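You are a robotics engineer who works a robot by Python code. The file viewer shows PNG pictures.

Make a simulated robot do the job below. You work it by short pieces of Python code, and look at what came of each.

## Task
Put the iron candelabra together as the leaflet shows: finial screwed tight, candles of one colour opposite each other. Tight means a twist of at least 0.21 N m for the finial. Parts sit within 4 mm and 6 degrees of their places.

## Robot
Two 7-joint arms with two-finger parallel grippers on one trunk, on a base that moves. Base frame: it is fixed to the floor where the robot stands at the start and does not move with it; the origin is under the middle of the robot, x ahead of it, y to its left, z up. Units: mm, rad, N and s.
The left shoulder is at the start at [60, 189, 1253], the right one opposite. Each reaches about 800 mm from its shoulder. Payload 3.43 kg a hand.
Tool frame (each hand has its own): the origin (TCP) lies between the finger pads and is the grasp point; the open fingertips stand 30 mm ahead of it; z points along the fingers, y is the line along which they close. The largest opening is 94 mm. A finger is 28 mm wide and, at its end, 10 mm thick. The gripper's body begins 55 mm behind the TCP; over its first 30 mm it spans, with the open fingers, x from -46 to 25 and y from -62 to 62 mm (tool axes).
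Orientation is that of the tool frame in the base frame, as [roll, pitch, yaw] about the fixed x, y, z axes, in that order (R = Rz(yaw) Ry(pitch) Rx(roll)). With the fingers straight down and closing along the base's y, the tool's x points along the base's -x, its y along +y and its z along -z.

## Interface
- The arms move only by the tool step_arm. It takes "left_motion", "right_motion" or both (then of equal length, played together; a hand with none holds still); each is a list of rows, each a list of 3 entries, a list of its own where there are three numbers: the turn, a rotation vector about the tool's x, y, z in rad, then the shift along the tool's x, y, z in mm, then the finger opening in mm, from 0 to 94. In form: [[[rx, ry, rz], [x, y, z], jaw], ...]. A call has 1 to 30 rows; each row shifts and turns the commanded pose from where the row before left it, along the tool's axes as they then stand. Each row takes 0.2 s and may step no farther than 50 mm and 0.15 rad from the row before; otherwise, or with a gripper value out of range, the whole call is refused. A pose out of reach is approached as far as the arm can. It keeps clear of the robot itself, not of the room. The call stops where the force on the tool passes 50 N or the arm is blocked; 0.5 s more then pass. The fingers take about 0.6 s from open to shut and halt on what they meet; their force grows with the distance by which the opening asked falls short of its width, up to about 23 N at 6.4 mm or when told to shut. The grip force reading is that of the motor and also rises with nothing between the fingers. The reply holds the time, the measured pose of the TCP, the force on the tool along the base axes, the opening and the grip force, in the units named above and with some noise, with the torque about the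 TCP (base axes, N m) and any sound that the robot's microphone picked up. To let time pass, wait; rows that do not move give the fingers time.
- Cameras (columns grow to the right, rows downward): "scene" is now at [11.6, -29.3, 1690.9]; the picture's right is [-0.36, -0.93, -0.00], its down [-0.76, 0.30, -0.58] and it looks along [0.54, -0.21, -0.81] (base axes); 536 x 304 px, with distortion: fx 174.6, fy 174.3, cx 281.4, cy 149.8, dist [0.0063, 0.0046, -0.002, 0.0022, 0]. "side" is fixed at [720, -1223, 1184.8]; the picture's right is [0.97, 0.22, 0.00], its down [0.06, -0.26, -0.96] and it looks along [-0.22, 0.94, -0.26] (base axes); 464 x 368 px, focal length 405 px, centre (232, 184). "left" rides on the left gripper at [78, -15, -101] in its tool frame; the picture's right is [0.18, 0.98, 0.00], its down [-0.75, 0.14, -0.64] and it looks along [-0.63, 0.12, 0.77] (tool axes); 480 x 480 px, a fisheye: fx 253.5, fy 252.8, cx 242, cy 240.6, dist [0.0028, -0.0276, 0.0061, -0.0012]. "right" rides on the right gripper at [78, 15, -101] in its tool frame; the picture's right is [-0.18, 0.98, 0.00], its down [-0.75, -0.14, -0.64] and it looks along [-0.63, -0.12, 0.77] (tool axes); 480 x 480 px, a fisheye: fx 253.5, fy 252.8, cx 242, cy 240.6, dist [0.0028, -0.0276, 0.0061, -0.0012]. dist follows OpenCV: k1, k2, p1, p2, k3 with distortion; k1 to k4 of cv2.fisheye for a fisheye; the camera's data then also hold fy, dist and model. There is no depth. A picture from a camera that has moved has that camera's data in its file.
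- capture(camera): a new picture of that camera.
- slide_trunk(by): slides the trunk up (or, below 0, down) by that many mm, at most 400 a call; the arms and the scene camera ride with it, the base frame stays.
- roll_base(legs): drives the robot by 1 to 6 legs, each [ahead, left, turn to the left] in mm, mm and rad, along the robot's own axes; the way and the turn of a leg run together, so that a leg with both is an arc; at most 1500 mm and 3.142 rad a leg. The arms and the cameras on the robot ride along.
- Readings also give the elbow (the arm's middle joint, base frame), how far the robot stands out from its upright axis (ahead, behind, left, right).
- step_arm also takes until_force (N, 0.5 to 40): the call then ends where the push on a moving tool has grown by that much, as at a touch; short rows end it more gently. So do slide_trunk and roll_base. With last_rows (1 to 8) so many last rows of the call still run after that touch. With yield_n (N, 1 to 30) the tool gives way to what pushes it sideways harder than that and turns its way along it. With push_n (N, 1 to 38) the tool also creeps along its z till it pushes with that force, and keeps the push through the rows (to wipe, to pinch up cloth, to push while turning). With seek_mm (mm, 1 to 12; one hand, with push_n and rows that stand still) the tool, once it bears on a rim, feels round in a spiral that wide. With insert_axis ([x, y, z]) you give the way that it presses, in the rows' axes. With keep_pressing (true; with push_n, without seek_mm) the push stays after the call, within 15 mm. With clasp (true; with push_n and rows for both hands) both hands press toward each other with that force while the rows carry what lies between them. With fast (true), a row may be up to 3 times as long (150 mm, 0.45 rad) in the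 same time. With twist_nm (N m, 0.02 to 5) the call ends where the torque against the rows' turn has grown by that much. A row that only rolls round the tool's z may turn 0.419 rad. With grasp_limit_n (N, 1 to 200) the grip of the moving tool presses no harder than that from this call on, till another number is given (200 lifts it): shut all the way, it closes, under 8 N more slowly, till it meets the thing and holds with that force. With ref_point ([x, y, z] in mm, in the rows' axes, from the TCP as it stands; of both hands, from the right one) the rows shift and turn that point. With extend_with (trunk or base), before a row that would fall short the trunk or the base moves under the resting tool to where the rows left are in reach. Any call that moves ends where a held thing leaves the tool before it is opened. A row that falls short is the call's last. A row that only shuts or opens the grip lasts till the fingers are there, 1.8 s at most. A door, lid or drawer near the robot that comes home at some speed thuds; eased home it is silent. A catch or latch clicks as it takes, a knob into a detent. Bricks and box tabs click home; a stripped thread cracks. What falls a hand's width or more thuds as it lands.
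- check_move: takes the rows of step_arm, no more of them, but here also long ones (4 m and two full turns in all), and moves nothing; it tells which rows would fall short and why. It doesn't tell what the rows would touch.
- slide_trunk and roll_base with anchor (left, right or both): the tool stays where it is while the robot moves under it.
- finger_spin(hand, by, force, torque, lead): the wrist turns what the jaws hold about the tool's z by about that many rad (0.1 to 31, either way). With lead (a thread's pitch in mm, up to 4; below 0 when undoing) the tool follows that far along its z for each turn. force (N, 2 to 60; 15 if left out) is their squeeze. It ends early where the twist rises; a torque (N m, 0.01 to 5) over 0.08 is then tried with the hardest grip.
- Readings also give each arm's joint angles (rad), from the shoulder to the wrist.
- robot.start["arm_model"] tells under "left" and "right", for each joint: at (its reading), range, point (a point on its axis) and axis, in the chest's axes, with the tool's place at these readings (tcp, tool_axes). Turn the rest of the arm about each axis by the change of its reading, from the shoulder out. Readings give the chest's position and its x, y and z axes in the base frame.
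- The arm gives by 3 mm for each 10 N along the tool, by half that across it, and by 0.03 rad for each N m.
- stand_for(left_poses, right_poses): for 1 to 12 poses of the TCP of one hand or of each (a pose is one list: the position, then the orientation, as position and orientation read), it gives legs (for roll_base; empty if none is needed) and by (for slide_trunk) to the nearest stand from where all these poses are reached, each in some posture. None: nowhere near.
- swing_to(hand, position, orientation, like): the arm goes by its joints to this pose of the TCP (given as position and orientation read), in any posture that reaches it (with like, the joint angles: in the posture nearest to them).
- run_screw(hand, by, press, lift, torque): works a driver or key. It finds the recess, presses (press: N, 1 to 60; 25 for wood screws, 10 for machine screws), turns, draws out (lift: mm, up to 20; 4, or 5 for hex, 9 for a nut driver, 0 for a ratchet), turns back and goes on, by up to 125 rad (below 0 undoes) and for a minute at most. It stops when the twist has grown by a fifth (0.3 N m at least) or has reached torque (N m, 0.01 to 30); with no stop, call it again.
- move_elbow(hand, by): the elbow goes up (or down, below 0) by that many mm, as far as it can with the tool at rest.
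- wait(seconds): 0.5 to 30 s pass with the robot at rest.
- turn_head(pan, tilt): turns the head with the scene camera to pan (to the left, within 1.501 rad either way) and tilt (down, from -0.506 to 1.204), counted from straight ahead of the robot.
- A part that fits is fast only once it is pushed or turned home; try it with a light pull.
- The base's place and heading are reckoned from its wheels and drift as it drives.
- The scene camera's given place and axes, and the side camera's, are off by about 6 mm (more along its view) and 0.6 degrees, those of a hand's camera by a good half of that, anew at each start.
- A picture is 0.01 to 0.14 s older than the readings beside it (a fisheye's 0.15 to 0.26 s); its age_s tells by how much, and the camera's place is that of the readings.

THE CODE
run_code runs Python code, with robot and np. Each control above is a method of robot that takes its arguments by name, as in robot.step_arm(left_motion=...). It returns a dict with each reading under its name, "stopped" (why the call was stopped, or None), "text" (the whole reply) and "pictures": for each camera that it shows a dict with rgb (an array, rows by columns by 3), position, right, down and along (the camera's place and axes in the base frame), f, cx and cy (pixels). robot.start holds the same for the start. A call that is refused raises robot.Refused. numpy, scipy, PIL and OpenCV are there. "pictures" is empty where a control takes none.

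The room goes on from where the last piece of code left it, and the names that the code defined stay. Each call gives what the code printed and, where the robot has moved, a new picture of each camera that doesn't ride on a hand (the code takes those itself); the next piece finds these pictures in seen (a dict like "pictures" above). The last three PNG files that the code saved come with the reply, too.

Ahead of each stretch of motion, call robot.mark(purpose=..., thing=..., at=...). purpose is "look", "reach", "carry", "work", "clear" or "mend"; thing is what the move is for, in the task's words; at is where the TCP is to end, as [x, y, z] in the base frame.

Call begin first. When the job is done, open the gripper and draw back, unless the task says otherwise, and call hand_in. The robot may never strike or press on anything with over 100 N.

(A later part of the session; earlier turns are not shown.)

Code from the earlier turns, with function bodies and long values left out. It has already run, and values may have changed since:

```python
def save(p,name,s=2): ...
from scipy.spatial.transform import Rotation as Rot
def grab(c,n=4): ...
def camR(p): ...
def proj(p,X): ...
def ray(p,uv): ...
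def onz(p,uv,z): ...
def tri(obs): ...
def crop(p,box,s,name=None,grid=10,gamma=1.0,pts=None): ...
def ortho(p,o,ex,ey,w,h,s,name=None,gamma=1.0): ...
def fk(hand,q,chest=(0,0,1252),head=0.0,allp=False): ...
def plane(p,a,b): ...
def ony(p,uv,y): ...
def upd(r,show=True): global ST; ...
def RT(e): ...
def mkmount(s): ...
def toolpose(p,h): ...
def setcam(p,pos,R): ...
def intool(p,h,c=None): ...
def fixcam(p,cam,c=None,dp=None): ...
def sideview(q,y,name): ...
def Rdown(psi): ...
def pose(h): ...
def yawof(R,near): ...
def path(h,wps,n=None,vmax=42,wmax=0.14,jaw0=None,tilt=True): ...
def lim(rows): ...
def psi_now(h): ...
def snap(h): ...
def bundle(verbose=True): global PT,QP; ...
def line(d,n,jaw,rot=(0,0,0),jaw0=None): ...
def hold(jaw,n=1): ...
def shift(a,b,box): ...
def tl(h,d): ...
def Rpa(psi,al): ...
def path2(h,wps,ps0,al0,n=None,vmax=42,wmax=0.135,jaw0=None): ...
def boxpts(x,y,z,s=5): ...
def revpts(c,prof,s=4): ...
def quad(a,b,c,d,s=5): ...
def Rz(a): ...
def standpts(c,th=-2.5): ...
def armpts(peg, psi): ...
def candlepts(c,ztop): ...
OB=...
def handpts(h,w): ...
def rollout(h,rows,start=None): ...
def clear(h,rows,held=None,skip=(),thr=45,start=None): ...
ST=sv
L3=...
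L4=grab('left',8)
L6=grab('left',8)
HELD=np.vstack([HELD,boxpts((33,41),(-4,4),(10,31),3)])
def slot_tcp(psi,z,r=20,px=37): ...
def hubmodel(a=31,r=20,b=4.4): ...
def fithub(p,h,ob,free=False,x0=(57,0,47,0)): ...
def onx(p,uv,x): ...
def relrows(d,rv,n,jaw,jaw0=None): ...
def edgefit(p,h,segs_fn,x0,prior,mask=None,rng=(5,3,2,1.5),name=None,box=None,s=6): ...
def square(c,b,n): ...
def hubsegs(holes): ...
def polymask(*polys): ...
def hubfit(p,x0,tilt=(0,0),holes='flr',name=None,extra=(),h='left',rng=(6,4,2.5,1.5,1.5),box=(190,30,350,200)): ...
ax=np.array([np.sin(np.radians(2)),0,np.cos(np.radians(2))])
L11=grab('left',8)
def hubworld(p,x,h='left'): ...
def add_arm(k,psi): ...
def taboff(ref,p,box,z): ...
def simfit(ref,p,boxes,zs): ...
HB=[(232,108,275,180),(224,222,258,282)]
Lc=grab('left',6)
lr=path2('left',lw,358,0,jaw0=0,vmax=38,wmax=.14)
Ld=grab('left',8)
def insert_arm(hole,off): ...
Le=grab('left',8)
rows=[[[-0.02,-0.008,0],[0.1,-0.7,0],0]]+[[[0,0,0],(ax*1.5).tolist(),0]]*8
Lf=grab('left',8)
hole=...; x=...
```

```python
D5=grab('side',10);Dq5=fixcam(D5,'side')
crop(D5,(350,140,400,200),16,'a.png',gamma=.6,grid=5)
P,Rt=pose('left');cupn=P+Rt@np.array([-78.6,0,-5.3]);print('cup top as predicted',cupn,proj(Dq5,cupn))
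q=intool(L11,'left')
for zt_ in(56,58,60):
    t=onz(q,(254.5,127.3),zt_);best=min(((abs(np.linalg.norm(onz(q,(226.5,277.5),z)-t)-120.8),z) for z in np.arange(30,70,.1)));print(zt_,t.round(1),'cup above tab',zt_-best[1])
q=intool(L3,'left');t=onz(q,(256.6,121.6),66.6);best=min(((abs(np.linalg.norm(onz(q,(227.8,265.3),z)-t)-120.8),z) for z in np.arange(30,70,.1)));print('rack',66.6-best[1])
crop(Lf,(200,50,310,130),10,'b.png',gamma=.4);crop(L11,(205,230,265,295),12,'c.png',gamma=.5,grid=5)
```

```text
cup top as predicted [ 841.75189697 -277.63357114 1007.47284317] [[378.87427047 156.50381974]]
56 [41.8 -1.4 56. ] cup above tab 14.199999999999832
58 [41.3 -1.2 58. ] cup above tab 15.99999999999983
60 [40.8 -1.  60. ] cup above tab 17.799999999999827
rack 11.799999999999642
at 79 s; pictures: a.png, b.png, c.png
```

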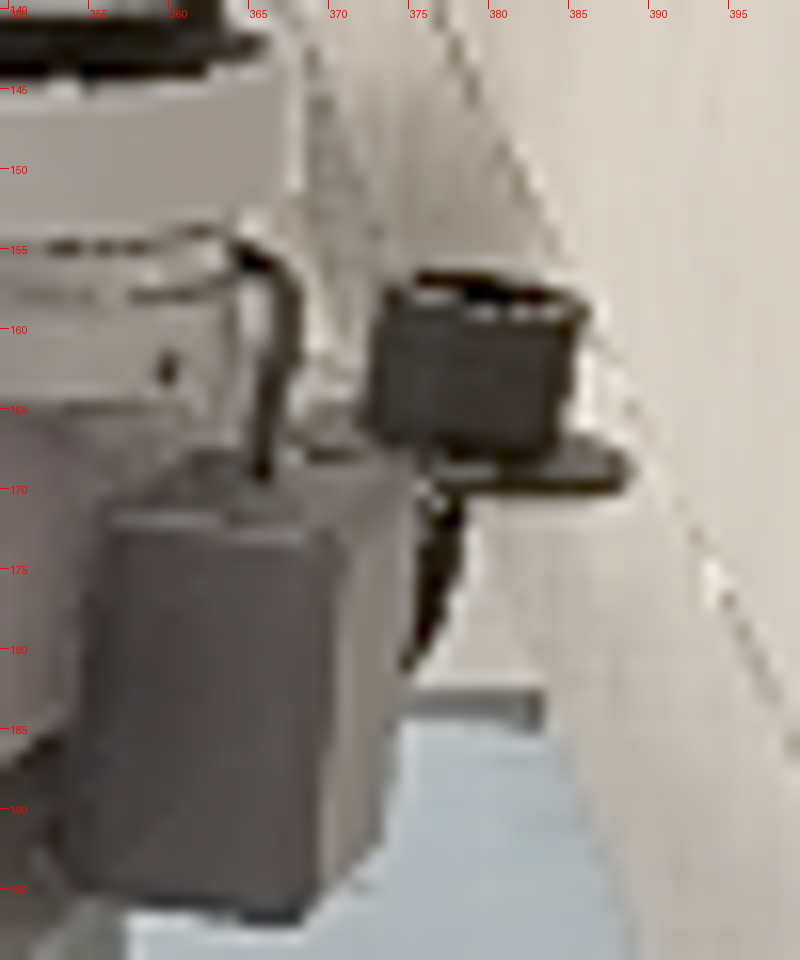

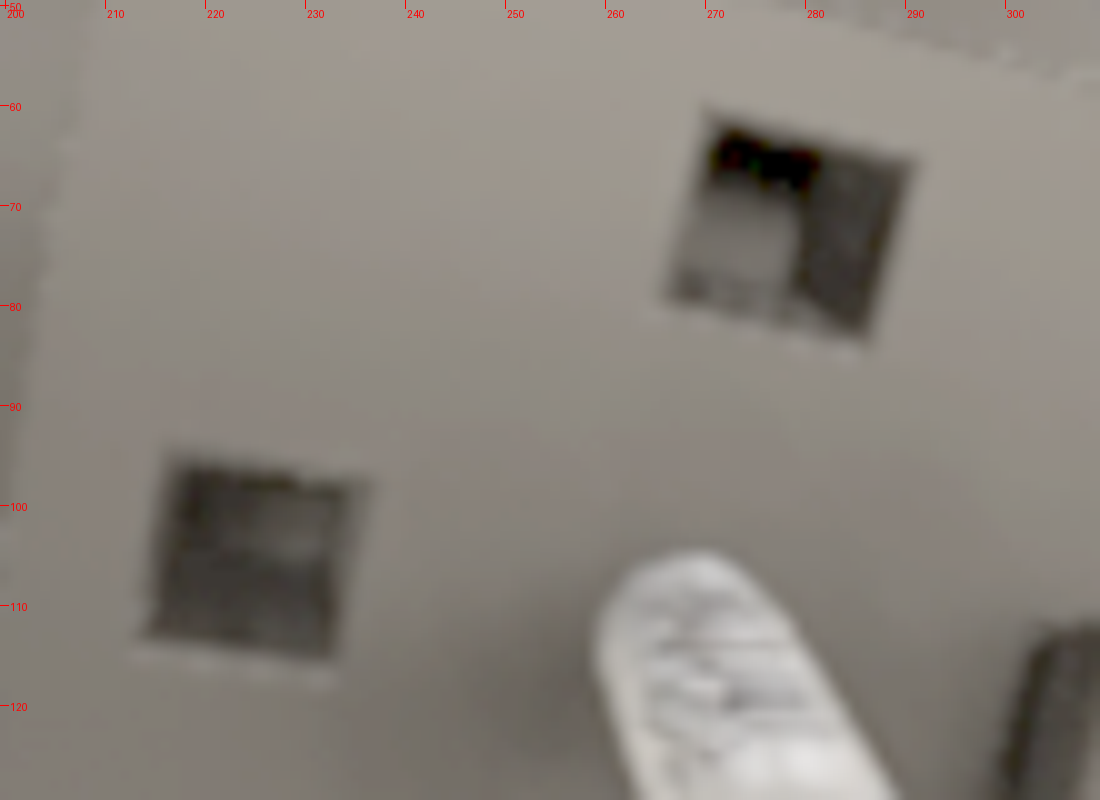

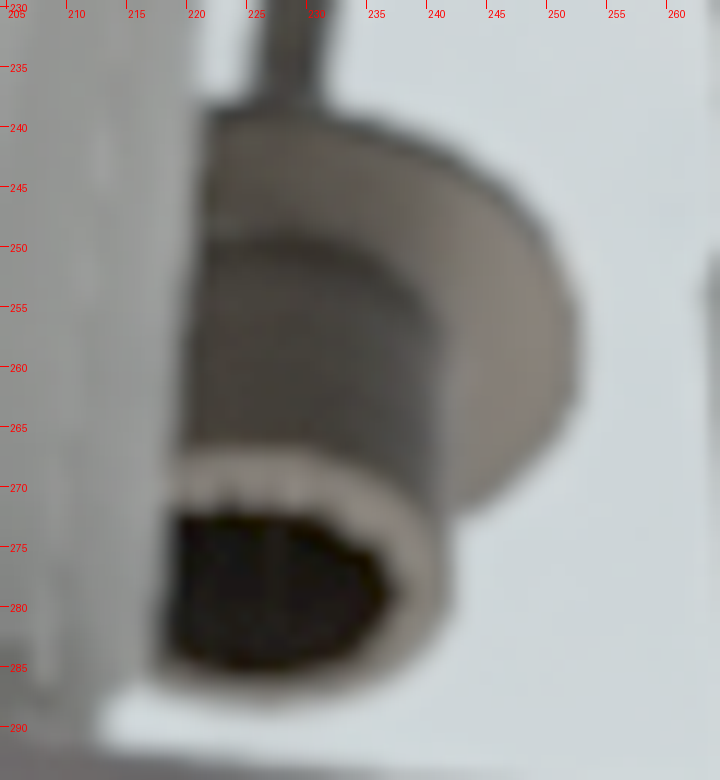

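```python
def about(pt,rv,d,n,jaw):
    pt=np.array(pt,float);return relrows(pt-Rot.from_rotvec(rv).apply(pt)+np.array(d,float),rv,n,jaw)
def ft(h='left'):
    R=pose(h)[1];F=R.T@np.array(ST[h+'_force']);T=R.T@np.array(ST[h+'_torque']);print('tool F',F.round(1),'T',T.round(3))
r=upd(robot.step_arm(left_motion=about((39,-0.5,27),np.radians([0,-1.8,0]),(0.3,-0.3,0),2,0)+hold(0,3)));ft()
Lg=grab('left',8)
x,hole,Rh=hubfit(Lg,(58.5,-0.3,19,0),tilt=(0.02,np.radians(4.5)),holes='fl',name='a.png',rng=(6,4,2.5,1.5,1.5),box=(170,25,370,230))
print(taboff(Lc,Lg,(236,188,268,216),7))
D6=grab('side',8);print('cup',shift(D5,D6,(372,152,392,175)))
```

```text
t 79.7 stopped: None
left [762.2, -274.7, 999.1] [3.12, 0.067, 3.114] F [1.8, -2.2, -2.2] T [-0.08, 0.03, 0.05] w 7.3 23.1 q [-0.394, 0.836, 0.592, 1.267, -0.113, 0.389, 0.464] el [609.8, -221.6, 1434.1]
right [745.5, -632.2, 963.1] [3.134, 0.002, 2.808] F [0.3, -0.2, -0.2] T [0.01, -0.03, -0.04] w 75.6 0.2 q [0.351, 0.887, 0.667, 1.21, 0.017, 0.374, -0.03] el [617.5, -586.2, 1408.6]
chest [293.9, -304.9, 1338.5] [289.6, -306.1, 0.008] {'left_mean force': [0.81, -1.87, -1.79], 'right_mean force': [-0.3, -0.12, 0.1], "left joints allow a turn about the tool's z of": [3.491, -2.443]}
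tool F [-1.7 -2.2  2.3] T [ 0.077  0.029 -0.055]
hub [58.36 -0.28 18.51] yaw 0.27 tilt [1.23 4.51] n 120 med 0.22 hole [38.37 -0.4  20.08]
[-0.17518156  0.23954319  0.        ]
cup [-0.19 -1.31]
at 80 s; pictures: scene, side, a.png
```

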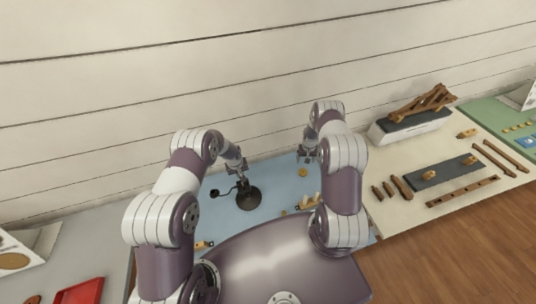

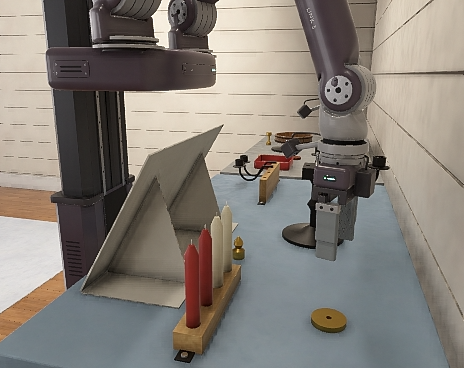

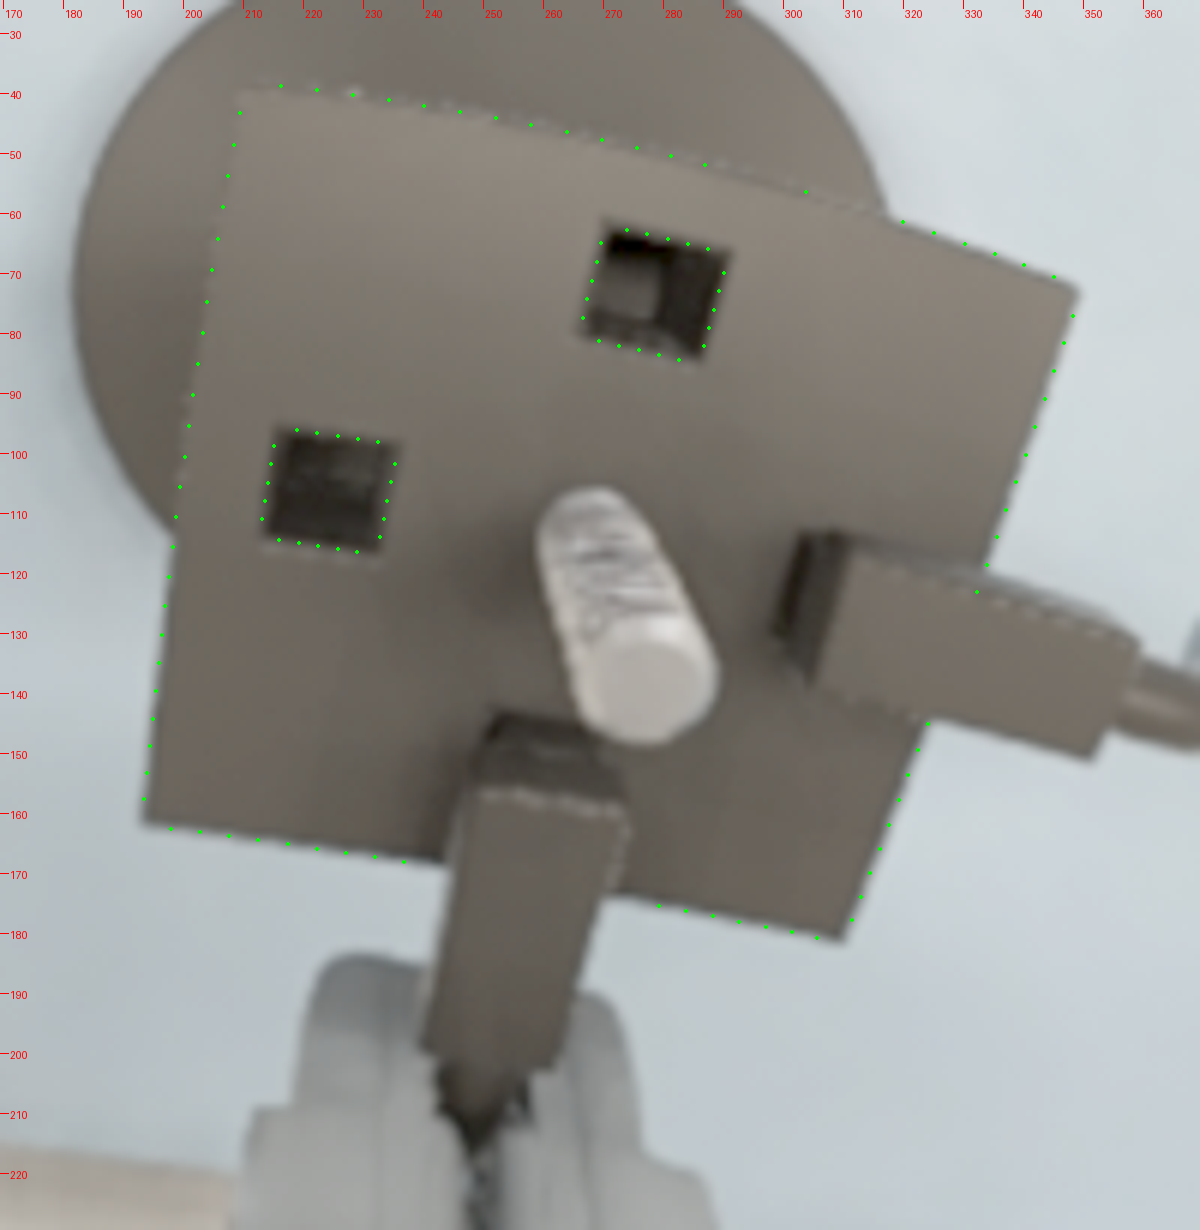

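```python
ax2=np.array([np.sin(np.radians(4)),-0.02,1]);ax2/=np.linalg.norm(ax2)
rows=[[[0,0,0],[-0.1,-0.4,0.5],0]]+[[[0,0,0],(ax2*1.5).tolist(),0]]*8
r=upd(robot.step_arm(left_motion=rows,until_force=12));ft()
Lh=grab('left',8)
x,hole,Rh=hubfit(Lh,(58.3,-0.3,16,0),tilt=(0.02,np.radians(4.3)),holes='fl',name='a.png',rng=(6,4,2.5,1.5,1.5),box=(170,25,370,230))
print(taboff(Lc,Lh,(236,188,268,216),7))
D7=grab('side',8);print('cup',shift(D6,D7,(372,152,392,175)))
```

```text
t 81.8 stopped: stopped in row 8 (left hand): the force on the tool changed by as much as was asked; the commanded pose now lies on the row's line, as far along as the tool got
left [762.7, -273.9, 995.3] [3.122, 0.076, 3.11] F [-0.4, -1.0, 0.9] T [-0.08, 0.0, -0.04] w 7.3 23.2 q [-0.394, 0.845, 0.595, 1.262, -0.12, 0.375, 0.469] el [609.3, -221.2, 1430.7]
right [745.1, -632.2, 963.1] [3.134, 0.002, 2.808] F [-0.7, -0.1, -0.1] T [0.0, -0.02, -0.02] w 75.6 0.0 q [0.351, 0.888, 0.665, 1.208, 0.017, 0.375, -0.03] el [617.5, -586.2, 1408.6]
chest [292.6, -305.7, 1339.2] [289.5, -306.1, 0.008] {"left joints allow a turn about the tool's z of": [3.491, -2.443], 'stopped in row 8 (left hand)': "the force on the tool changed by as much as was asked; the commanded pose now lies on the row's line, as far along as the tool got"}
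tool F [ 0.3 -1.  -0.9] T [ 0.083 -0.003  0.034]
hub [58.19 -0.32 14.06] yaw 0.14 tilt [1.25 4.73] n 112 med 0.23 hole [38.21 -0.38 15.71]
[-0.27038078  0.2892199   0.        ]
cup [-0.13  1.94]
at 82 s; pictures: scene, side, a.png
```

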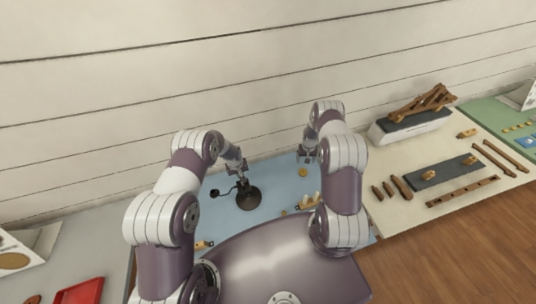

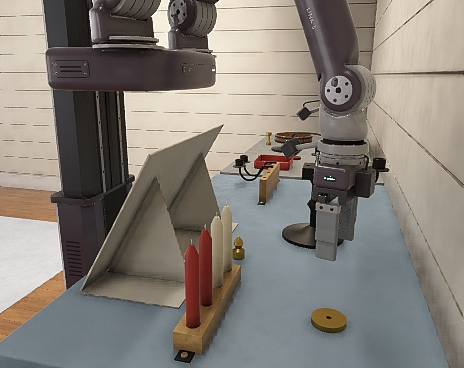

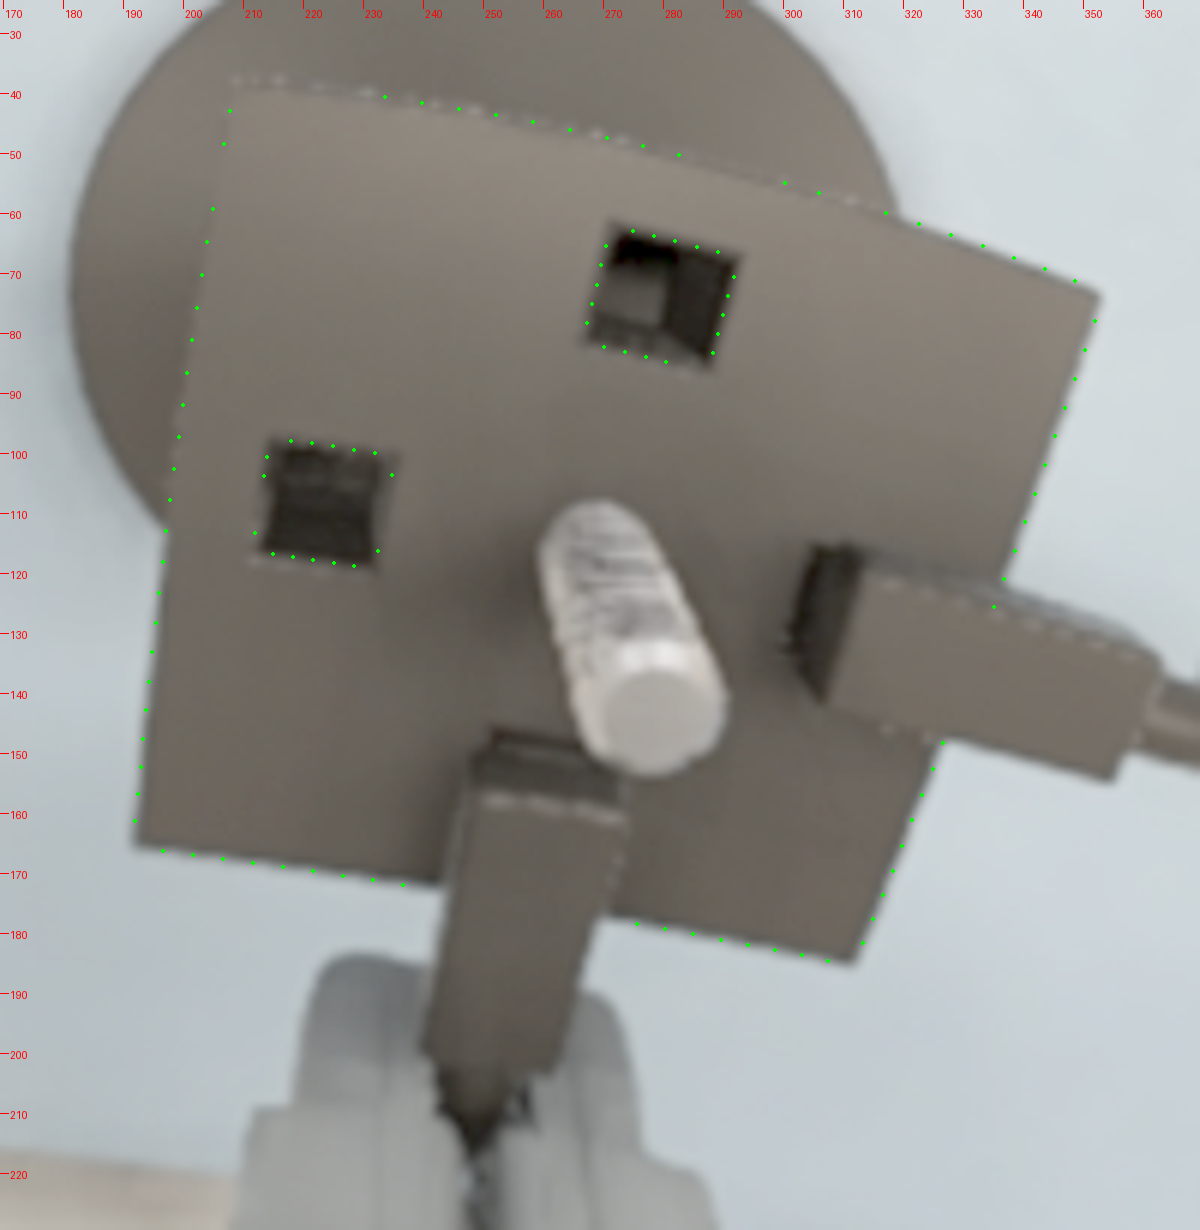

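```python
add_arm(2,178)
robot.mark(purpose='clear',thing='candelabra arm 2',at=[762,-274,1050])
lw=[((762,-273.8,1050),178,0,30)]
r=upd(robot.step_arm(left_motion=hold(24)+path2('left',lw,178,-4.3,n=4,jaw0=24)))
Li=grab('left',8);crop(Li,(170,30,460,310),4,'a.png',gamma=.5,grid=20)
x,hole,Rh=hubfit(Li,(58,0,72,0),holes='fl',rng=(9,6,4,2.5,1.5,1.5));HP={'Li':(Li,x,178)}
D8=grab('side',8);print('cup',shift(D7,D8,(372,152,392,175)))
```

```text
t 83.5 stopped: None
left [760.9, -274.1, 1051.2] [3.139, -0.006, 3.111] F [0.9, 0.4, 0.8] T [-0.01, -0.03, -0.01] w 29.3 0.2 q [-0.375, 0.744, 0.536, 1.311, 0.0, 0.555, 0.337] el [602.1, -211.4, 1467.8]
right [745.2, -632.1, 963.2] [3.134, 0.002, 2.808] F [-0.4, 0.4, 0.5] T [-0.02, 0.01, 0.01] w 75.6 0.1 q [0.351, 0.888, 0.665, 1.208, 0.017, 0.375, -0.03] el [617.5, -586.2, 1408.6]
chest [292.8, -305.4, 1339.3] [289.5, -306.1, 0.008] {"left joints allow a turn about the tool's z of": [3.316, -2.618]}
hub [55.5  -0.93 74.  ] yaw 0.09 tilt [0.   1.02] n 116 med 0.22 hole [35.46 -0.96 74.36]
cup [0.07 0.25]
at 84 s; pictures: scene, side, a.png
```

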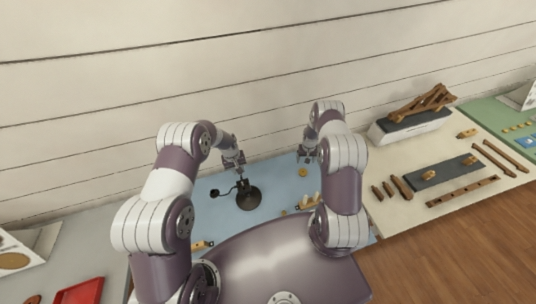

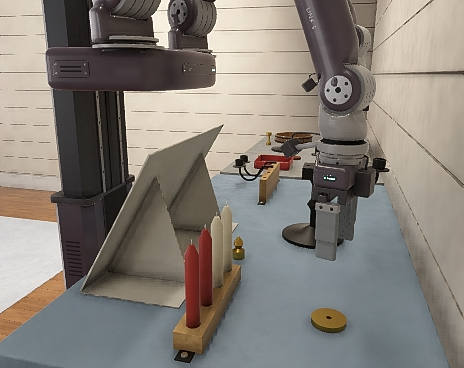

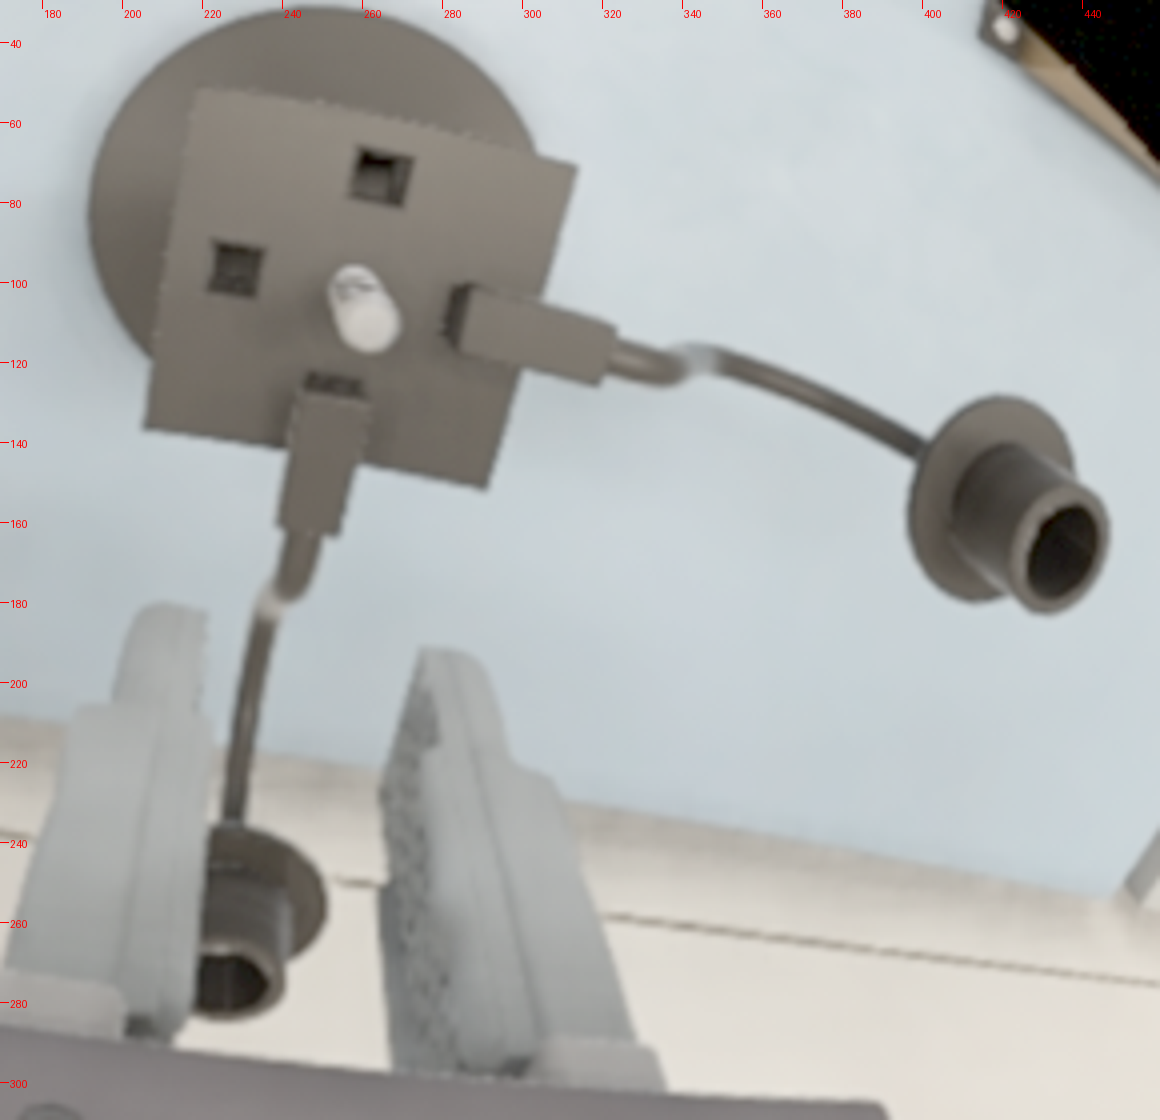

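```python
robot.mark(purpose='reach',thing='candelabra arm 3',at=[509,140.5,890])
lw=[((700,-170,1075),215,30),((535,110,1015),345,30),((506.3,141,950),358,30)]
lr=path('left',lw,wmax=.145);print(lim(lr));clear('left',lr);c=robot.check_move(left_motion=lr)['text'];print(c)
if c.startswith('every'):
    r=upd(robot.step_arm(left_motion=lr))
    La=grab('left',6);crop(La,(195,95,315,290),4,'a.png',gamma=.55)
    o=simfit(L3,La,HB,(68,60));print(o)
```

```text
(25, np.float64(0.138), np.float64(35.2))
clear left {('fing', 'stand'): (32, 2), ('fing', 'in2'): (40, 1), ('fing', 'rack'): (43, 25), ('fing', 'arm3'): (38, 25)}
every row is in reach
t 89.5 stopped: None
left [509.1, 142.5, 947.2] [-3.141, -0.003, -0.039] F [-0.6, -0.2, -0.5] T [0.04, -0.02, 0.0] w 29.3 0.0 q [1.014, 0.703, 0.885, 1.536, 0.117, 0.016, 1.963] el [483.7, 110.5, 1424.7]
right [745.0, -631.1, 963.6] [3.137, 0.001, 2.808] F [0.1, 0.2, -1.3] T [-0.02, 0.01, 0.02] w 75.6 0.0 q [0.351, 0.892, 0.663, 1.206, 0.016, 0.377, -0.028] el [615.3, -588.6, 1409.9]
chest [292.0, -302.0, 1340.2] [289.5, -306.1, 0.008] {"left joints allow a turn about the tool's z of": [6.283, -3.665]}
[-2.04585254  1.21336412 -1.52447957]
at 90 s; pictures: scene, side, a.png
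```

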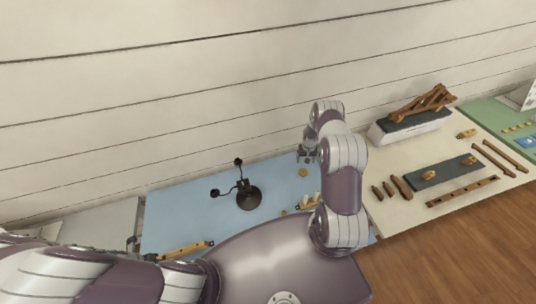

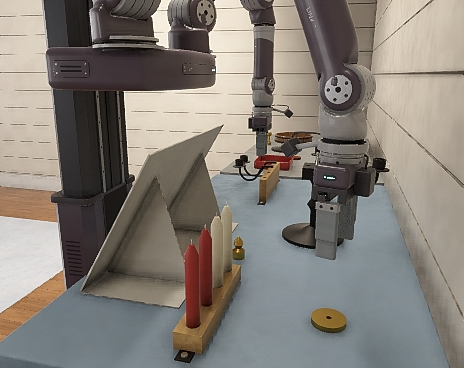

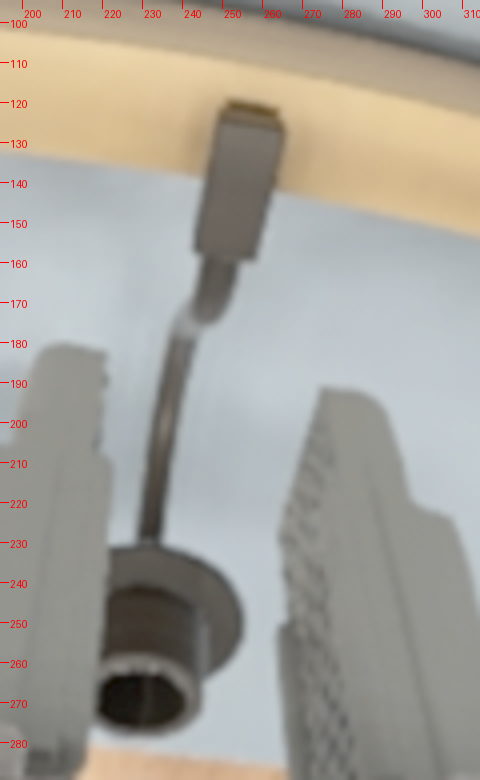

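```python
r=upd(robot.step_arm(left_motion=line((0.7,1.5,58.5),5,20,jaw0=29)))
Lb=grab('left',6);crop(Lb,(190,100,330,310),4,'a.png',gamma=.55)
o=taboff(L4,Lb,(238,140,282,198),7);print(o)
```

```text
t 91.2 stopped: None
left [510.0, 139.0, 889.8] [-3.141, -0.001, -0.039] F [0.6, 0.3, 0.8] T [0.01, 0.0, -0.01] w 19.5 0.1 q [1.007, 0.841, 1.031, 1.253, 0.119, 0.016, 1.97] el [487.9, 106.0, 1364.5]
right [744.9, -631.4, 963.6] [3.137, 0.001, 2.808] F [-0.4, 0.2, 0.0] T [-0.05, 0.02, 0.01] w 75.6 0.0 q [0.351, 0.892, 0.663, 1.206, 0.016, 0.377, -0.028] el [615.3, -588.6, 1409.9]
chest [291.9, -302.4, 1340.2] [289.5, -306.1, 0.008] {"left joints allow a turn about the tool's z of": [6.283, -3.665]}
[-0.82676847 -2.15167778  0.        ]
at 91 s; pictures: scene, side, a.png
```

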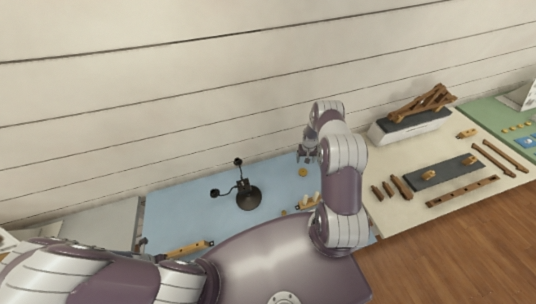

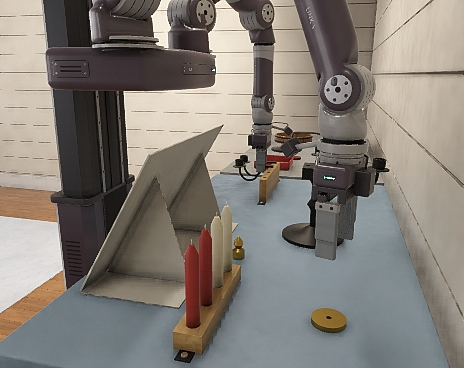

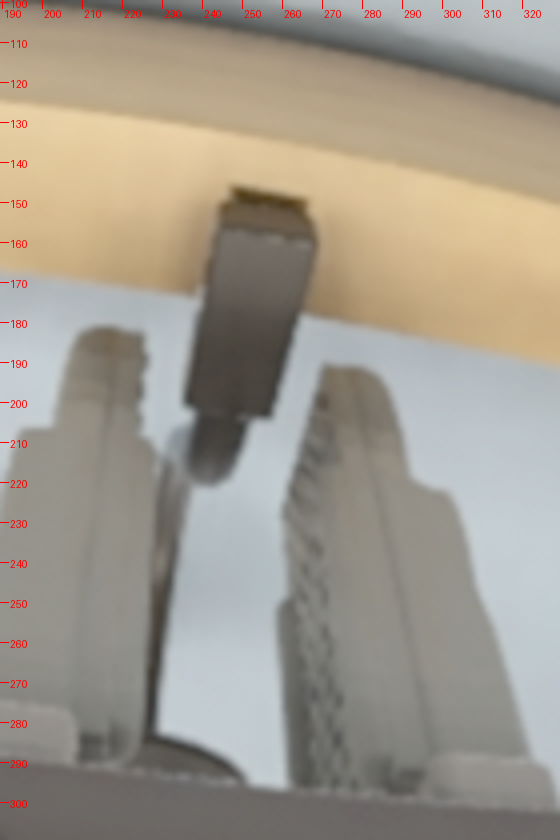

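```python
r=upd(robot.step_arm(left_motion=[[[0,0,0],[-0.5,-1.8,0.4],14]]+hold(0)))
tg=slot_tcp(88,1022,px=36.5)
robot.mark(purpose='carry',thing='candelabra arm 3',at=[round(tg[0]),round(tg[1]),995])
r=upd(robot.step_arm(left_motion=[[[0,0,0],[0,0,-4],0]]*8,until_force=14))
Lc=grab('left',8);crop(Lc,(190,80,330,310),4,'a.png',gamma=.55);crop(Lc,(236,122,281,167),18,'b.png',gamma=.6,grid=5)
print('front',taboff(L6,Lc,(246,147,280,165),9),'rear',taboff(L6,Lc,(236,188,268,206),7),'peg',taboff(L6,Lc,(255,133,270,152),25))
```

```text
t 91.9 stopped: None
left [510.5, 142.3, 889.8] [3.14, -0.001, -0.041] F [0.8, -1.5, 0.4] T [-0.06, -0.08, -0.06] w 7.5 22.8 q [1.012, 0.846, 1.023, 1.251, 0.113, 0.023, 1.969] el [486.9, 108.8, 1364.6]
right [745.1, -631.5, 963.4] [3.137, 0.001, 2.808] F [0.4, 0.5, -0.1] T [-0.03, -0.02, -0.02] w 75.6 0.0 q [0.351, 0.892, 0.665, 1.206, 0.017, 0.377, -0.028] el [614.9, -589.5, 1406.1]
chest [292.4, -302.5, 1340.2] [289.6, -306.2, 0.008] {"left joints allow a turn about the tool's z of": [6.283, -3.665]}
t 93.9 stopped: None
left [509.8, 141.9, 921.8] [-3.141, -0.001, -0.039] F [-0.6, -0.1, -1.3] T [-0.01, -0.06, -0.01] w 7.5 23.4 q [1.012, 0.761, 0.955, 1.408, 0.094, 0.017, 1.991] el [488.3, 108.8, 1400.0]
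right [745.0, -631.1, 963.7] [3.137, 0.001, 2.808] F [-0.3, 0.6, -1.0] T [0.01, 0.03, 0.01] w 75.6 0.1 q [0.351, 0.892, 0.663, 1.206, 0.016, 0.377, -0.028] el [619.3, -588.3, 1409.0]
chest [292.0, -302.0, 1340.2] [289.6, -306.1, 0.008] {"left joints allow a turn about the tool's z of": [6.283, -3.665]}
front [-1.32463012 -0.42895468 -0.        ] rear [-0.64873021 -0.21746902  0.        ] peg [-1.43347114 -0.57371434  0.        ]
at 94 s; pictures: scene, side, a.png, b.png
```

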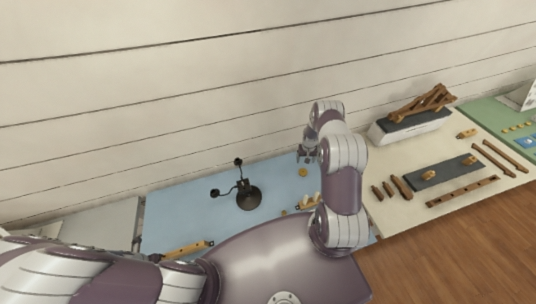

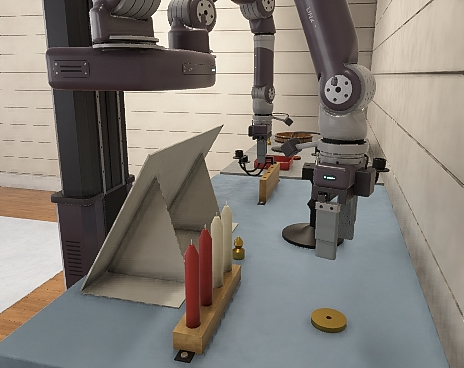

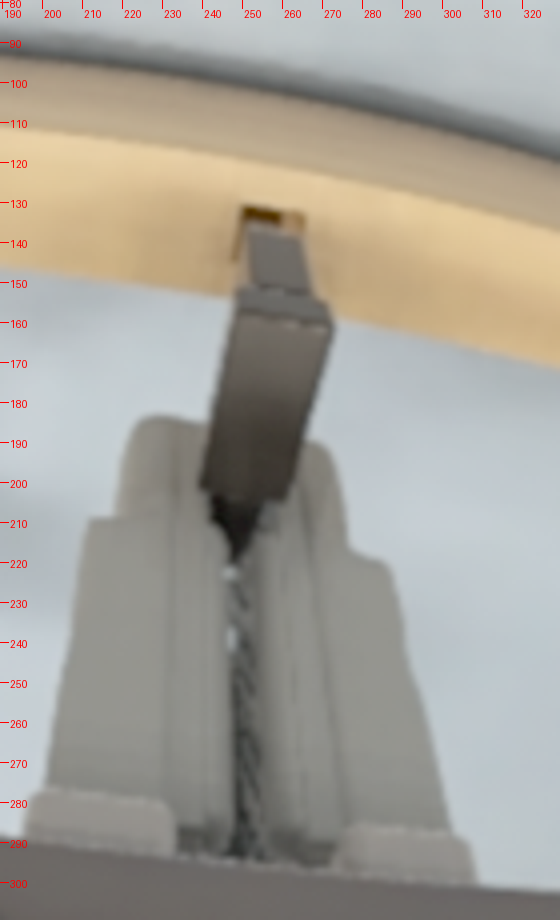

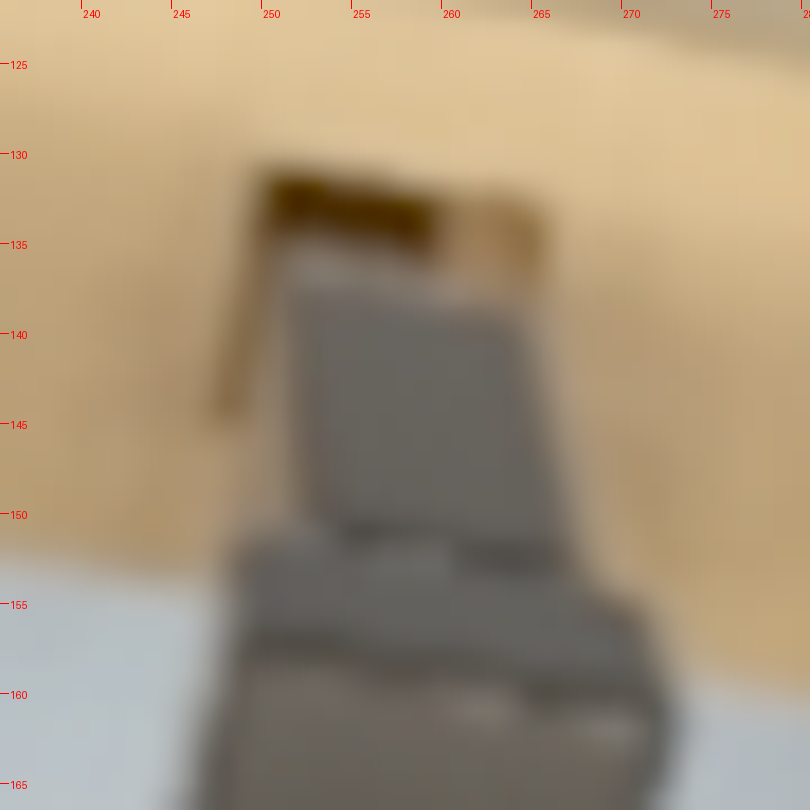

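```python
del OB['arm3']
tg=slot_tcp(88,1025,px=35.0)
lw=[((520,136,992),356,0,0),((630,-40,1095),275,0,0),((708,-290,1095),120,-3,0),((702.6,-325,1058),89,-4.2,0),(tg,88,-4.2,0)]
lr=path2('left',lw,358,0,jaw0=0,vmax=42,wmax=.205)
print(tg,lim(lr));clear('left',[[a,b,7] for a,b,c in lr],held=HELD);c=robot.check_move(left_motion=lr[:30])['text'];print(c)
if c.startswith('every') and len(lr)<=30:
    r=upd(robot.step_arm(left_motion=lr,fast=True))
    Ld=grab('left',8)
    x,hole,Rh=hubfit(Ld,(58.5,0,44,0),tilt=(0,np.radians(4.5)),holes='l',name='a.png',rng=(9,6,4,2.5,1.5,1.5),box=(170,25,370,230))
    print(hubworld(Ld,x),taboff(Lc,Ld,(236,188,268,216),7))
```

```text
[ 702.38052768 -326.66649549 1025.        ] (28, np.float64(0.2), np.float64(40.9))
clear left {('fing', 'rack'): (28, 1), ('held', 'rack'): (27, 1), ('held', 'arm4'): (38, 1), ('held', 'in1'): (32, 16), ('held', 'stand'): (8, 28), ('fing', 'stand'): (18, 28), ('fing', 'in2'): (39, 28), ('held', 'in2'): (18, 28)}
every row is in reach
t 100.1 stopped: None
left [702.2, -328.0, 1023.9] [-3.137, 0.069, 1.537] F [0.1, 0.4, -1.8] T [0.04, -0.03, 0.04] w 7.5 23.1 q [-0.52, 0.684, 0.661, 1.384, 0.171, 0.386, -1.246] el [578.8, -242.8, 1466.4]
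right [744.7, -632.6, 962.1] [3.135, 0.003, 2.809] F [-0.2, -0.2, 0.6] T [0.0, -0.03, 0.04] w 75.6 0.1 q [0.351, 0.888, 0.667, 1.208, 0.017, 0.374, -0.03] el [616.2, -589.3, 1407.2]
chest [293.2, -304.7, 1339.7] [289.5, -306.1, 0.008] {"left joints allow a turn about the tool's z of": [1.745, -4.189]}
hub [58.07  1.72 43.9 ] yaw 0.07 tilt [0.02 4.4 ] n 94 med 0.24 hole [38.08  1.7  45.44]
(array([ 704.82025768, -275.35959793,  975.98694928]), np.float64(88.10920303100421)) [ 0.15658963 -0.12160905  0.        ]
at 100 s; pictures: scene, side, a.png
```

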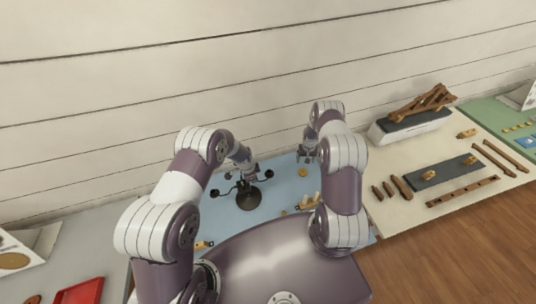

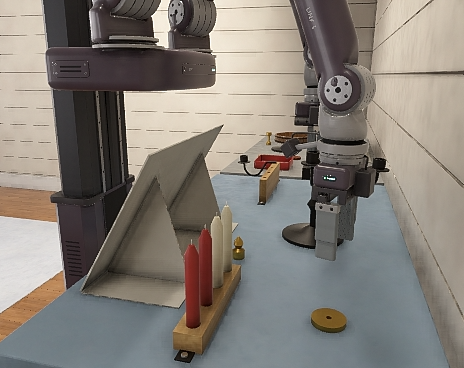

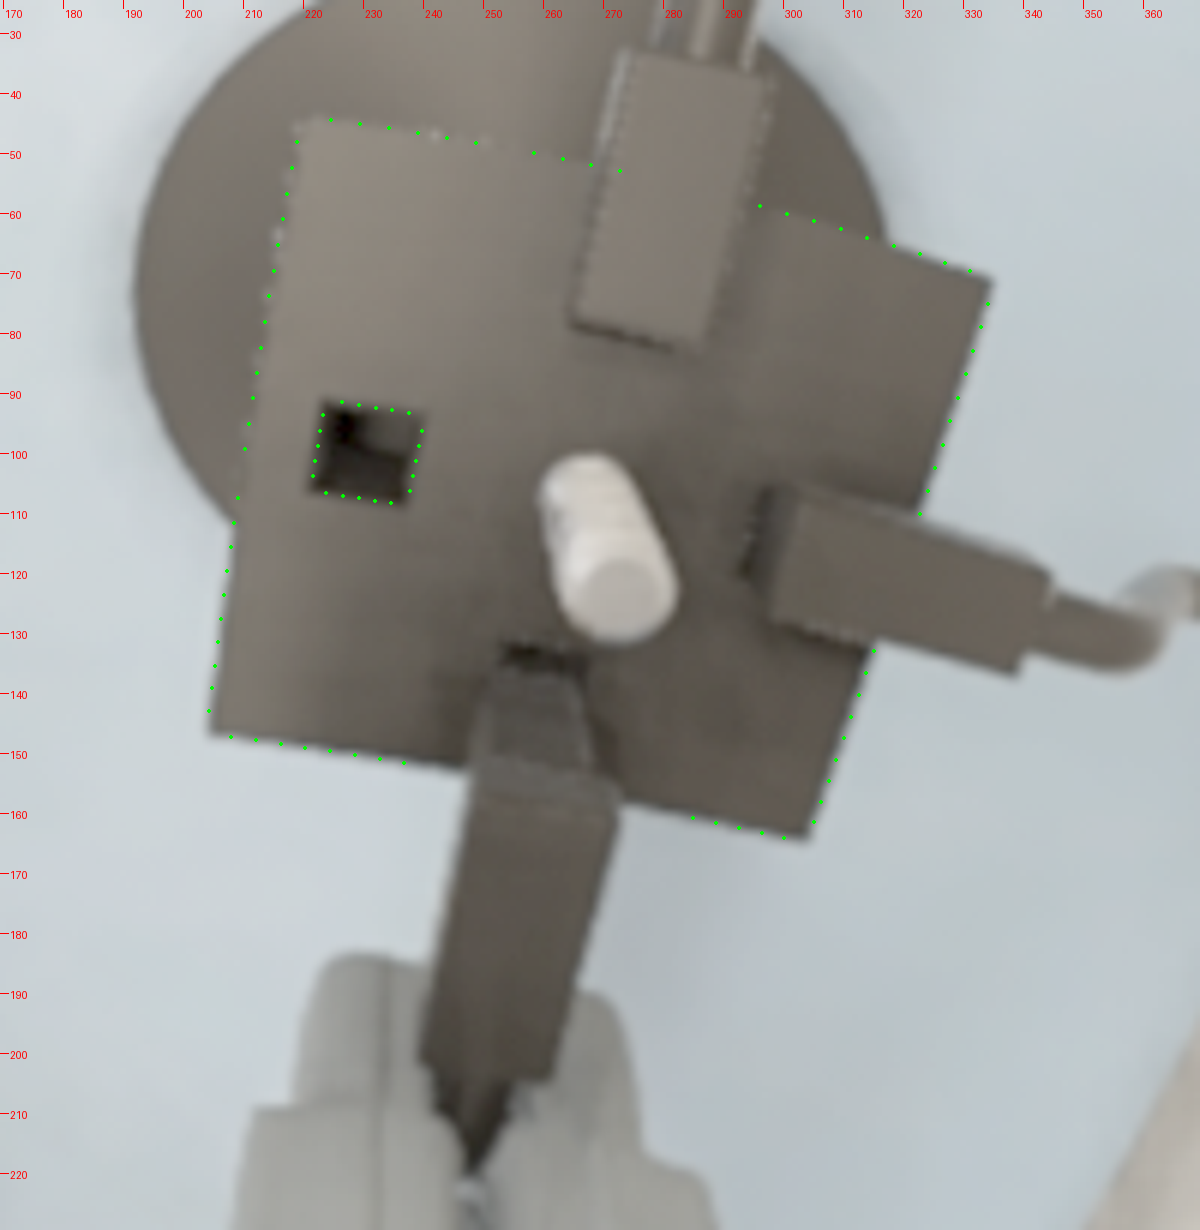

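```python
def insert_arm(hole,off,tilt,F=11):
    a=np.array([np.sin(np.radians(tilt)),0,np.cos(np.radians(tilt))]);dz=hole[2]-15.8
    tgt=np.array([38.0+off[0]+dz*a[0],0.15+off[1]]);c=hole[:2]-tgt;print('corr',c,'depth',dz)
    rows=[[[0,0,0],(np.r_[c,0]+a*1.5).tolist(),0],[[0,0,0],(a*2).tolist(),0]]+[[[0,0,0],(a*2.5).tolist(),0]]*int(np.ceil((dz-6)/2.5))+[[[0,0,0],(a*1.5).tolist(),0]]*7
    return upd(robot.step_arm(left_motion=rows,until_force=F))
robot.mark(purpose='work',thing='candelabra arm 3',at=[704,-328,995])
r=insert_arm(hole,(-1.45,-0.6),4.1);ft()
Le=grab('left',8)
x,hole,Rh=hubfit(Le,(56.5,-0.5,15,0),tilt=(0,np.radians(4.4)),holes='l',name='a.png',rng=(9,6,4,2.5,1.5,1.5),box=(170,25,370,230))
print(taboff(Lc,Le,(236,188,268,216),7))
```

```text
corr [-0.59141593  2.14752095] depth 29.63608338556112
t 103.9 stopped: stopped in row 17 (left hand): the force on the tool changed by as much as was asked; the commanded pose now lies on the row's line, as far along as the tool got
left [703.7, -328.6, 995.4] [3.138, 0.071, 1.539] F [-3.0, -1.7, 0.0] T [0.06, 0.06, 0.07] w 7.5 23.3 q [-0.518, 0.77, 0.672, 1.323, 0.185, 0.347, -1.26] el [588.2, -246.3, 1440.2]
right [744.7, -632.6, 962.1] [3.135, 0.003, 2.809] F [-0.2, -0.7, 0.0] T [0.01, -0.01, 0.01] w 75.6 0.0 q [0.349, 0.89, 0.665, 1.208, 0.016, 0.375, -0.028] el [616.2, -589.3, 1407.2]
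chest [293.1, -304.7, 1340.4] [289.6, -306.1, 0.008] {"left joints allow a turn about the tool's z of": [1.745, -4.363], 'stopped in row 17 (left hand)': "the force on the tool changed by as much as was asked; the commanded pose now lies on the row's line, as far along as the tool got"}
tool F [-1.8 -2.9  0.1] T [ 0.057  0.058 -0.074]
hub [56.14 -1.02 14.71] yaw 0.12 tilt [-0.09  4.58] n 93 med 0.2 hole [36.15 -1.06 16.31]
[ 0.03416413 -0.12579784  0.        ]
at 104 s; pictures: scene, side, a.png
```

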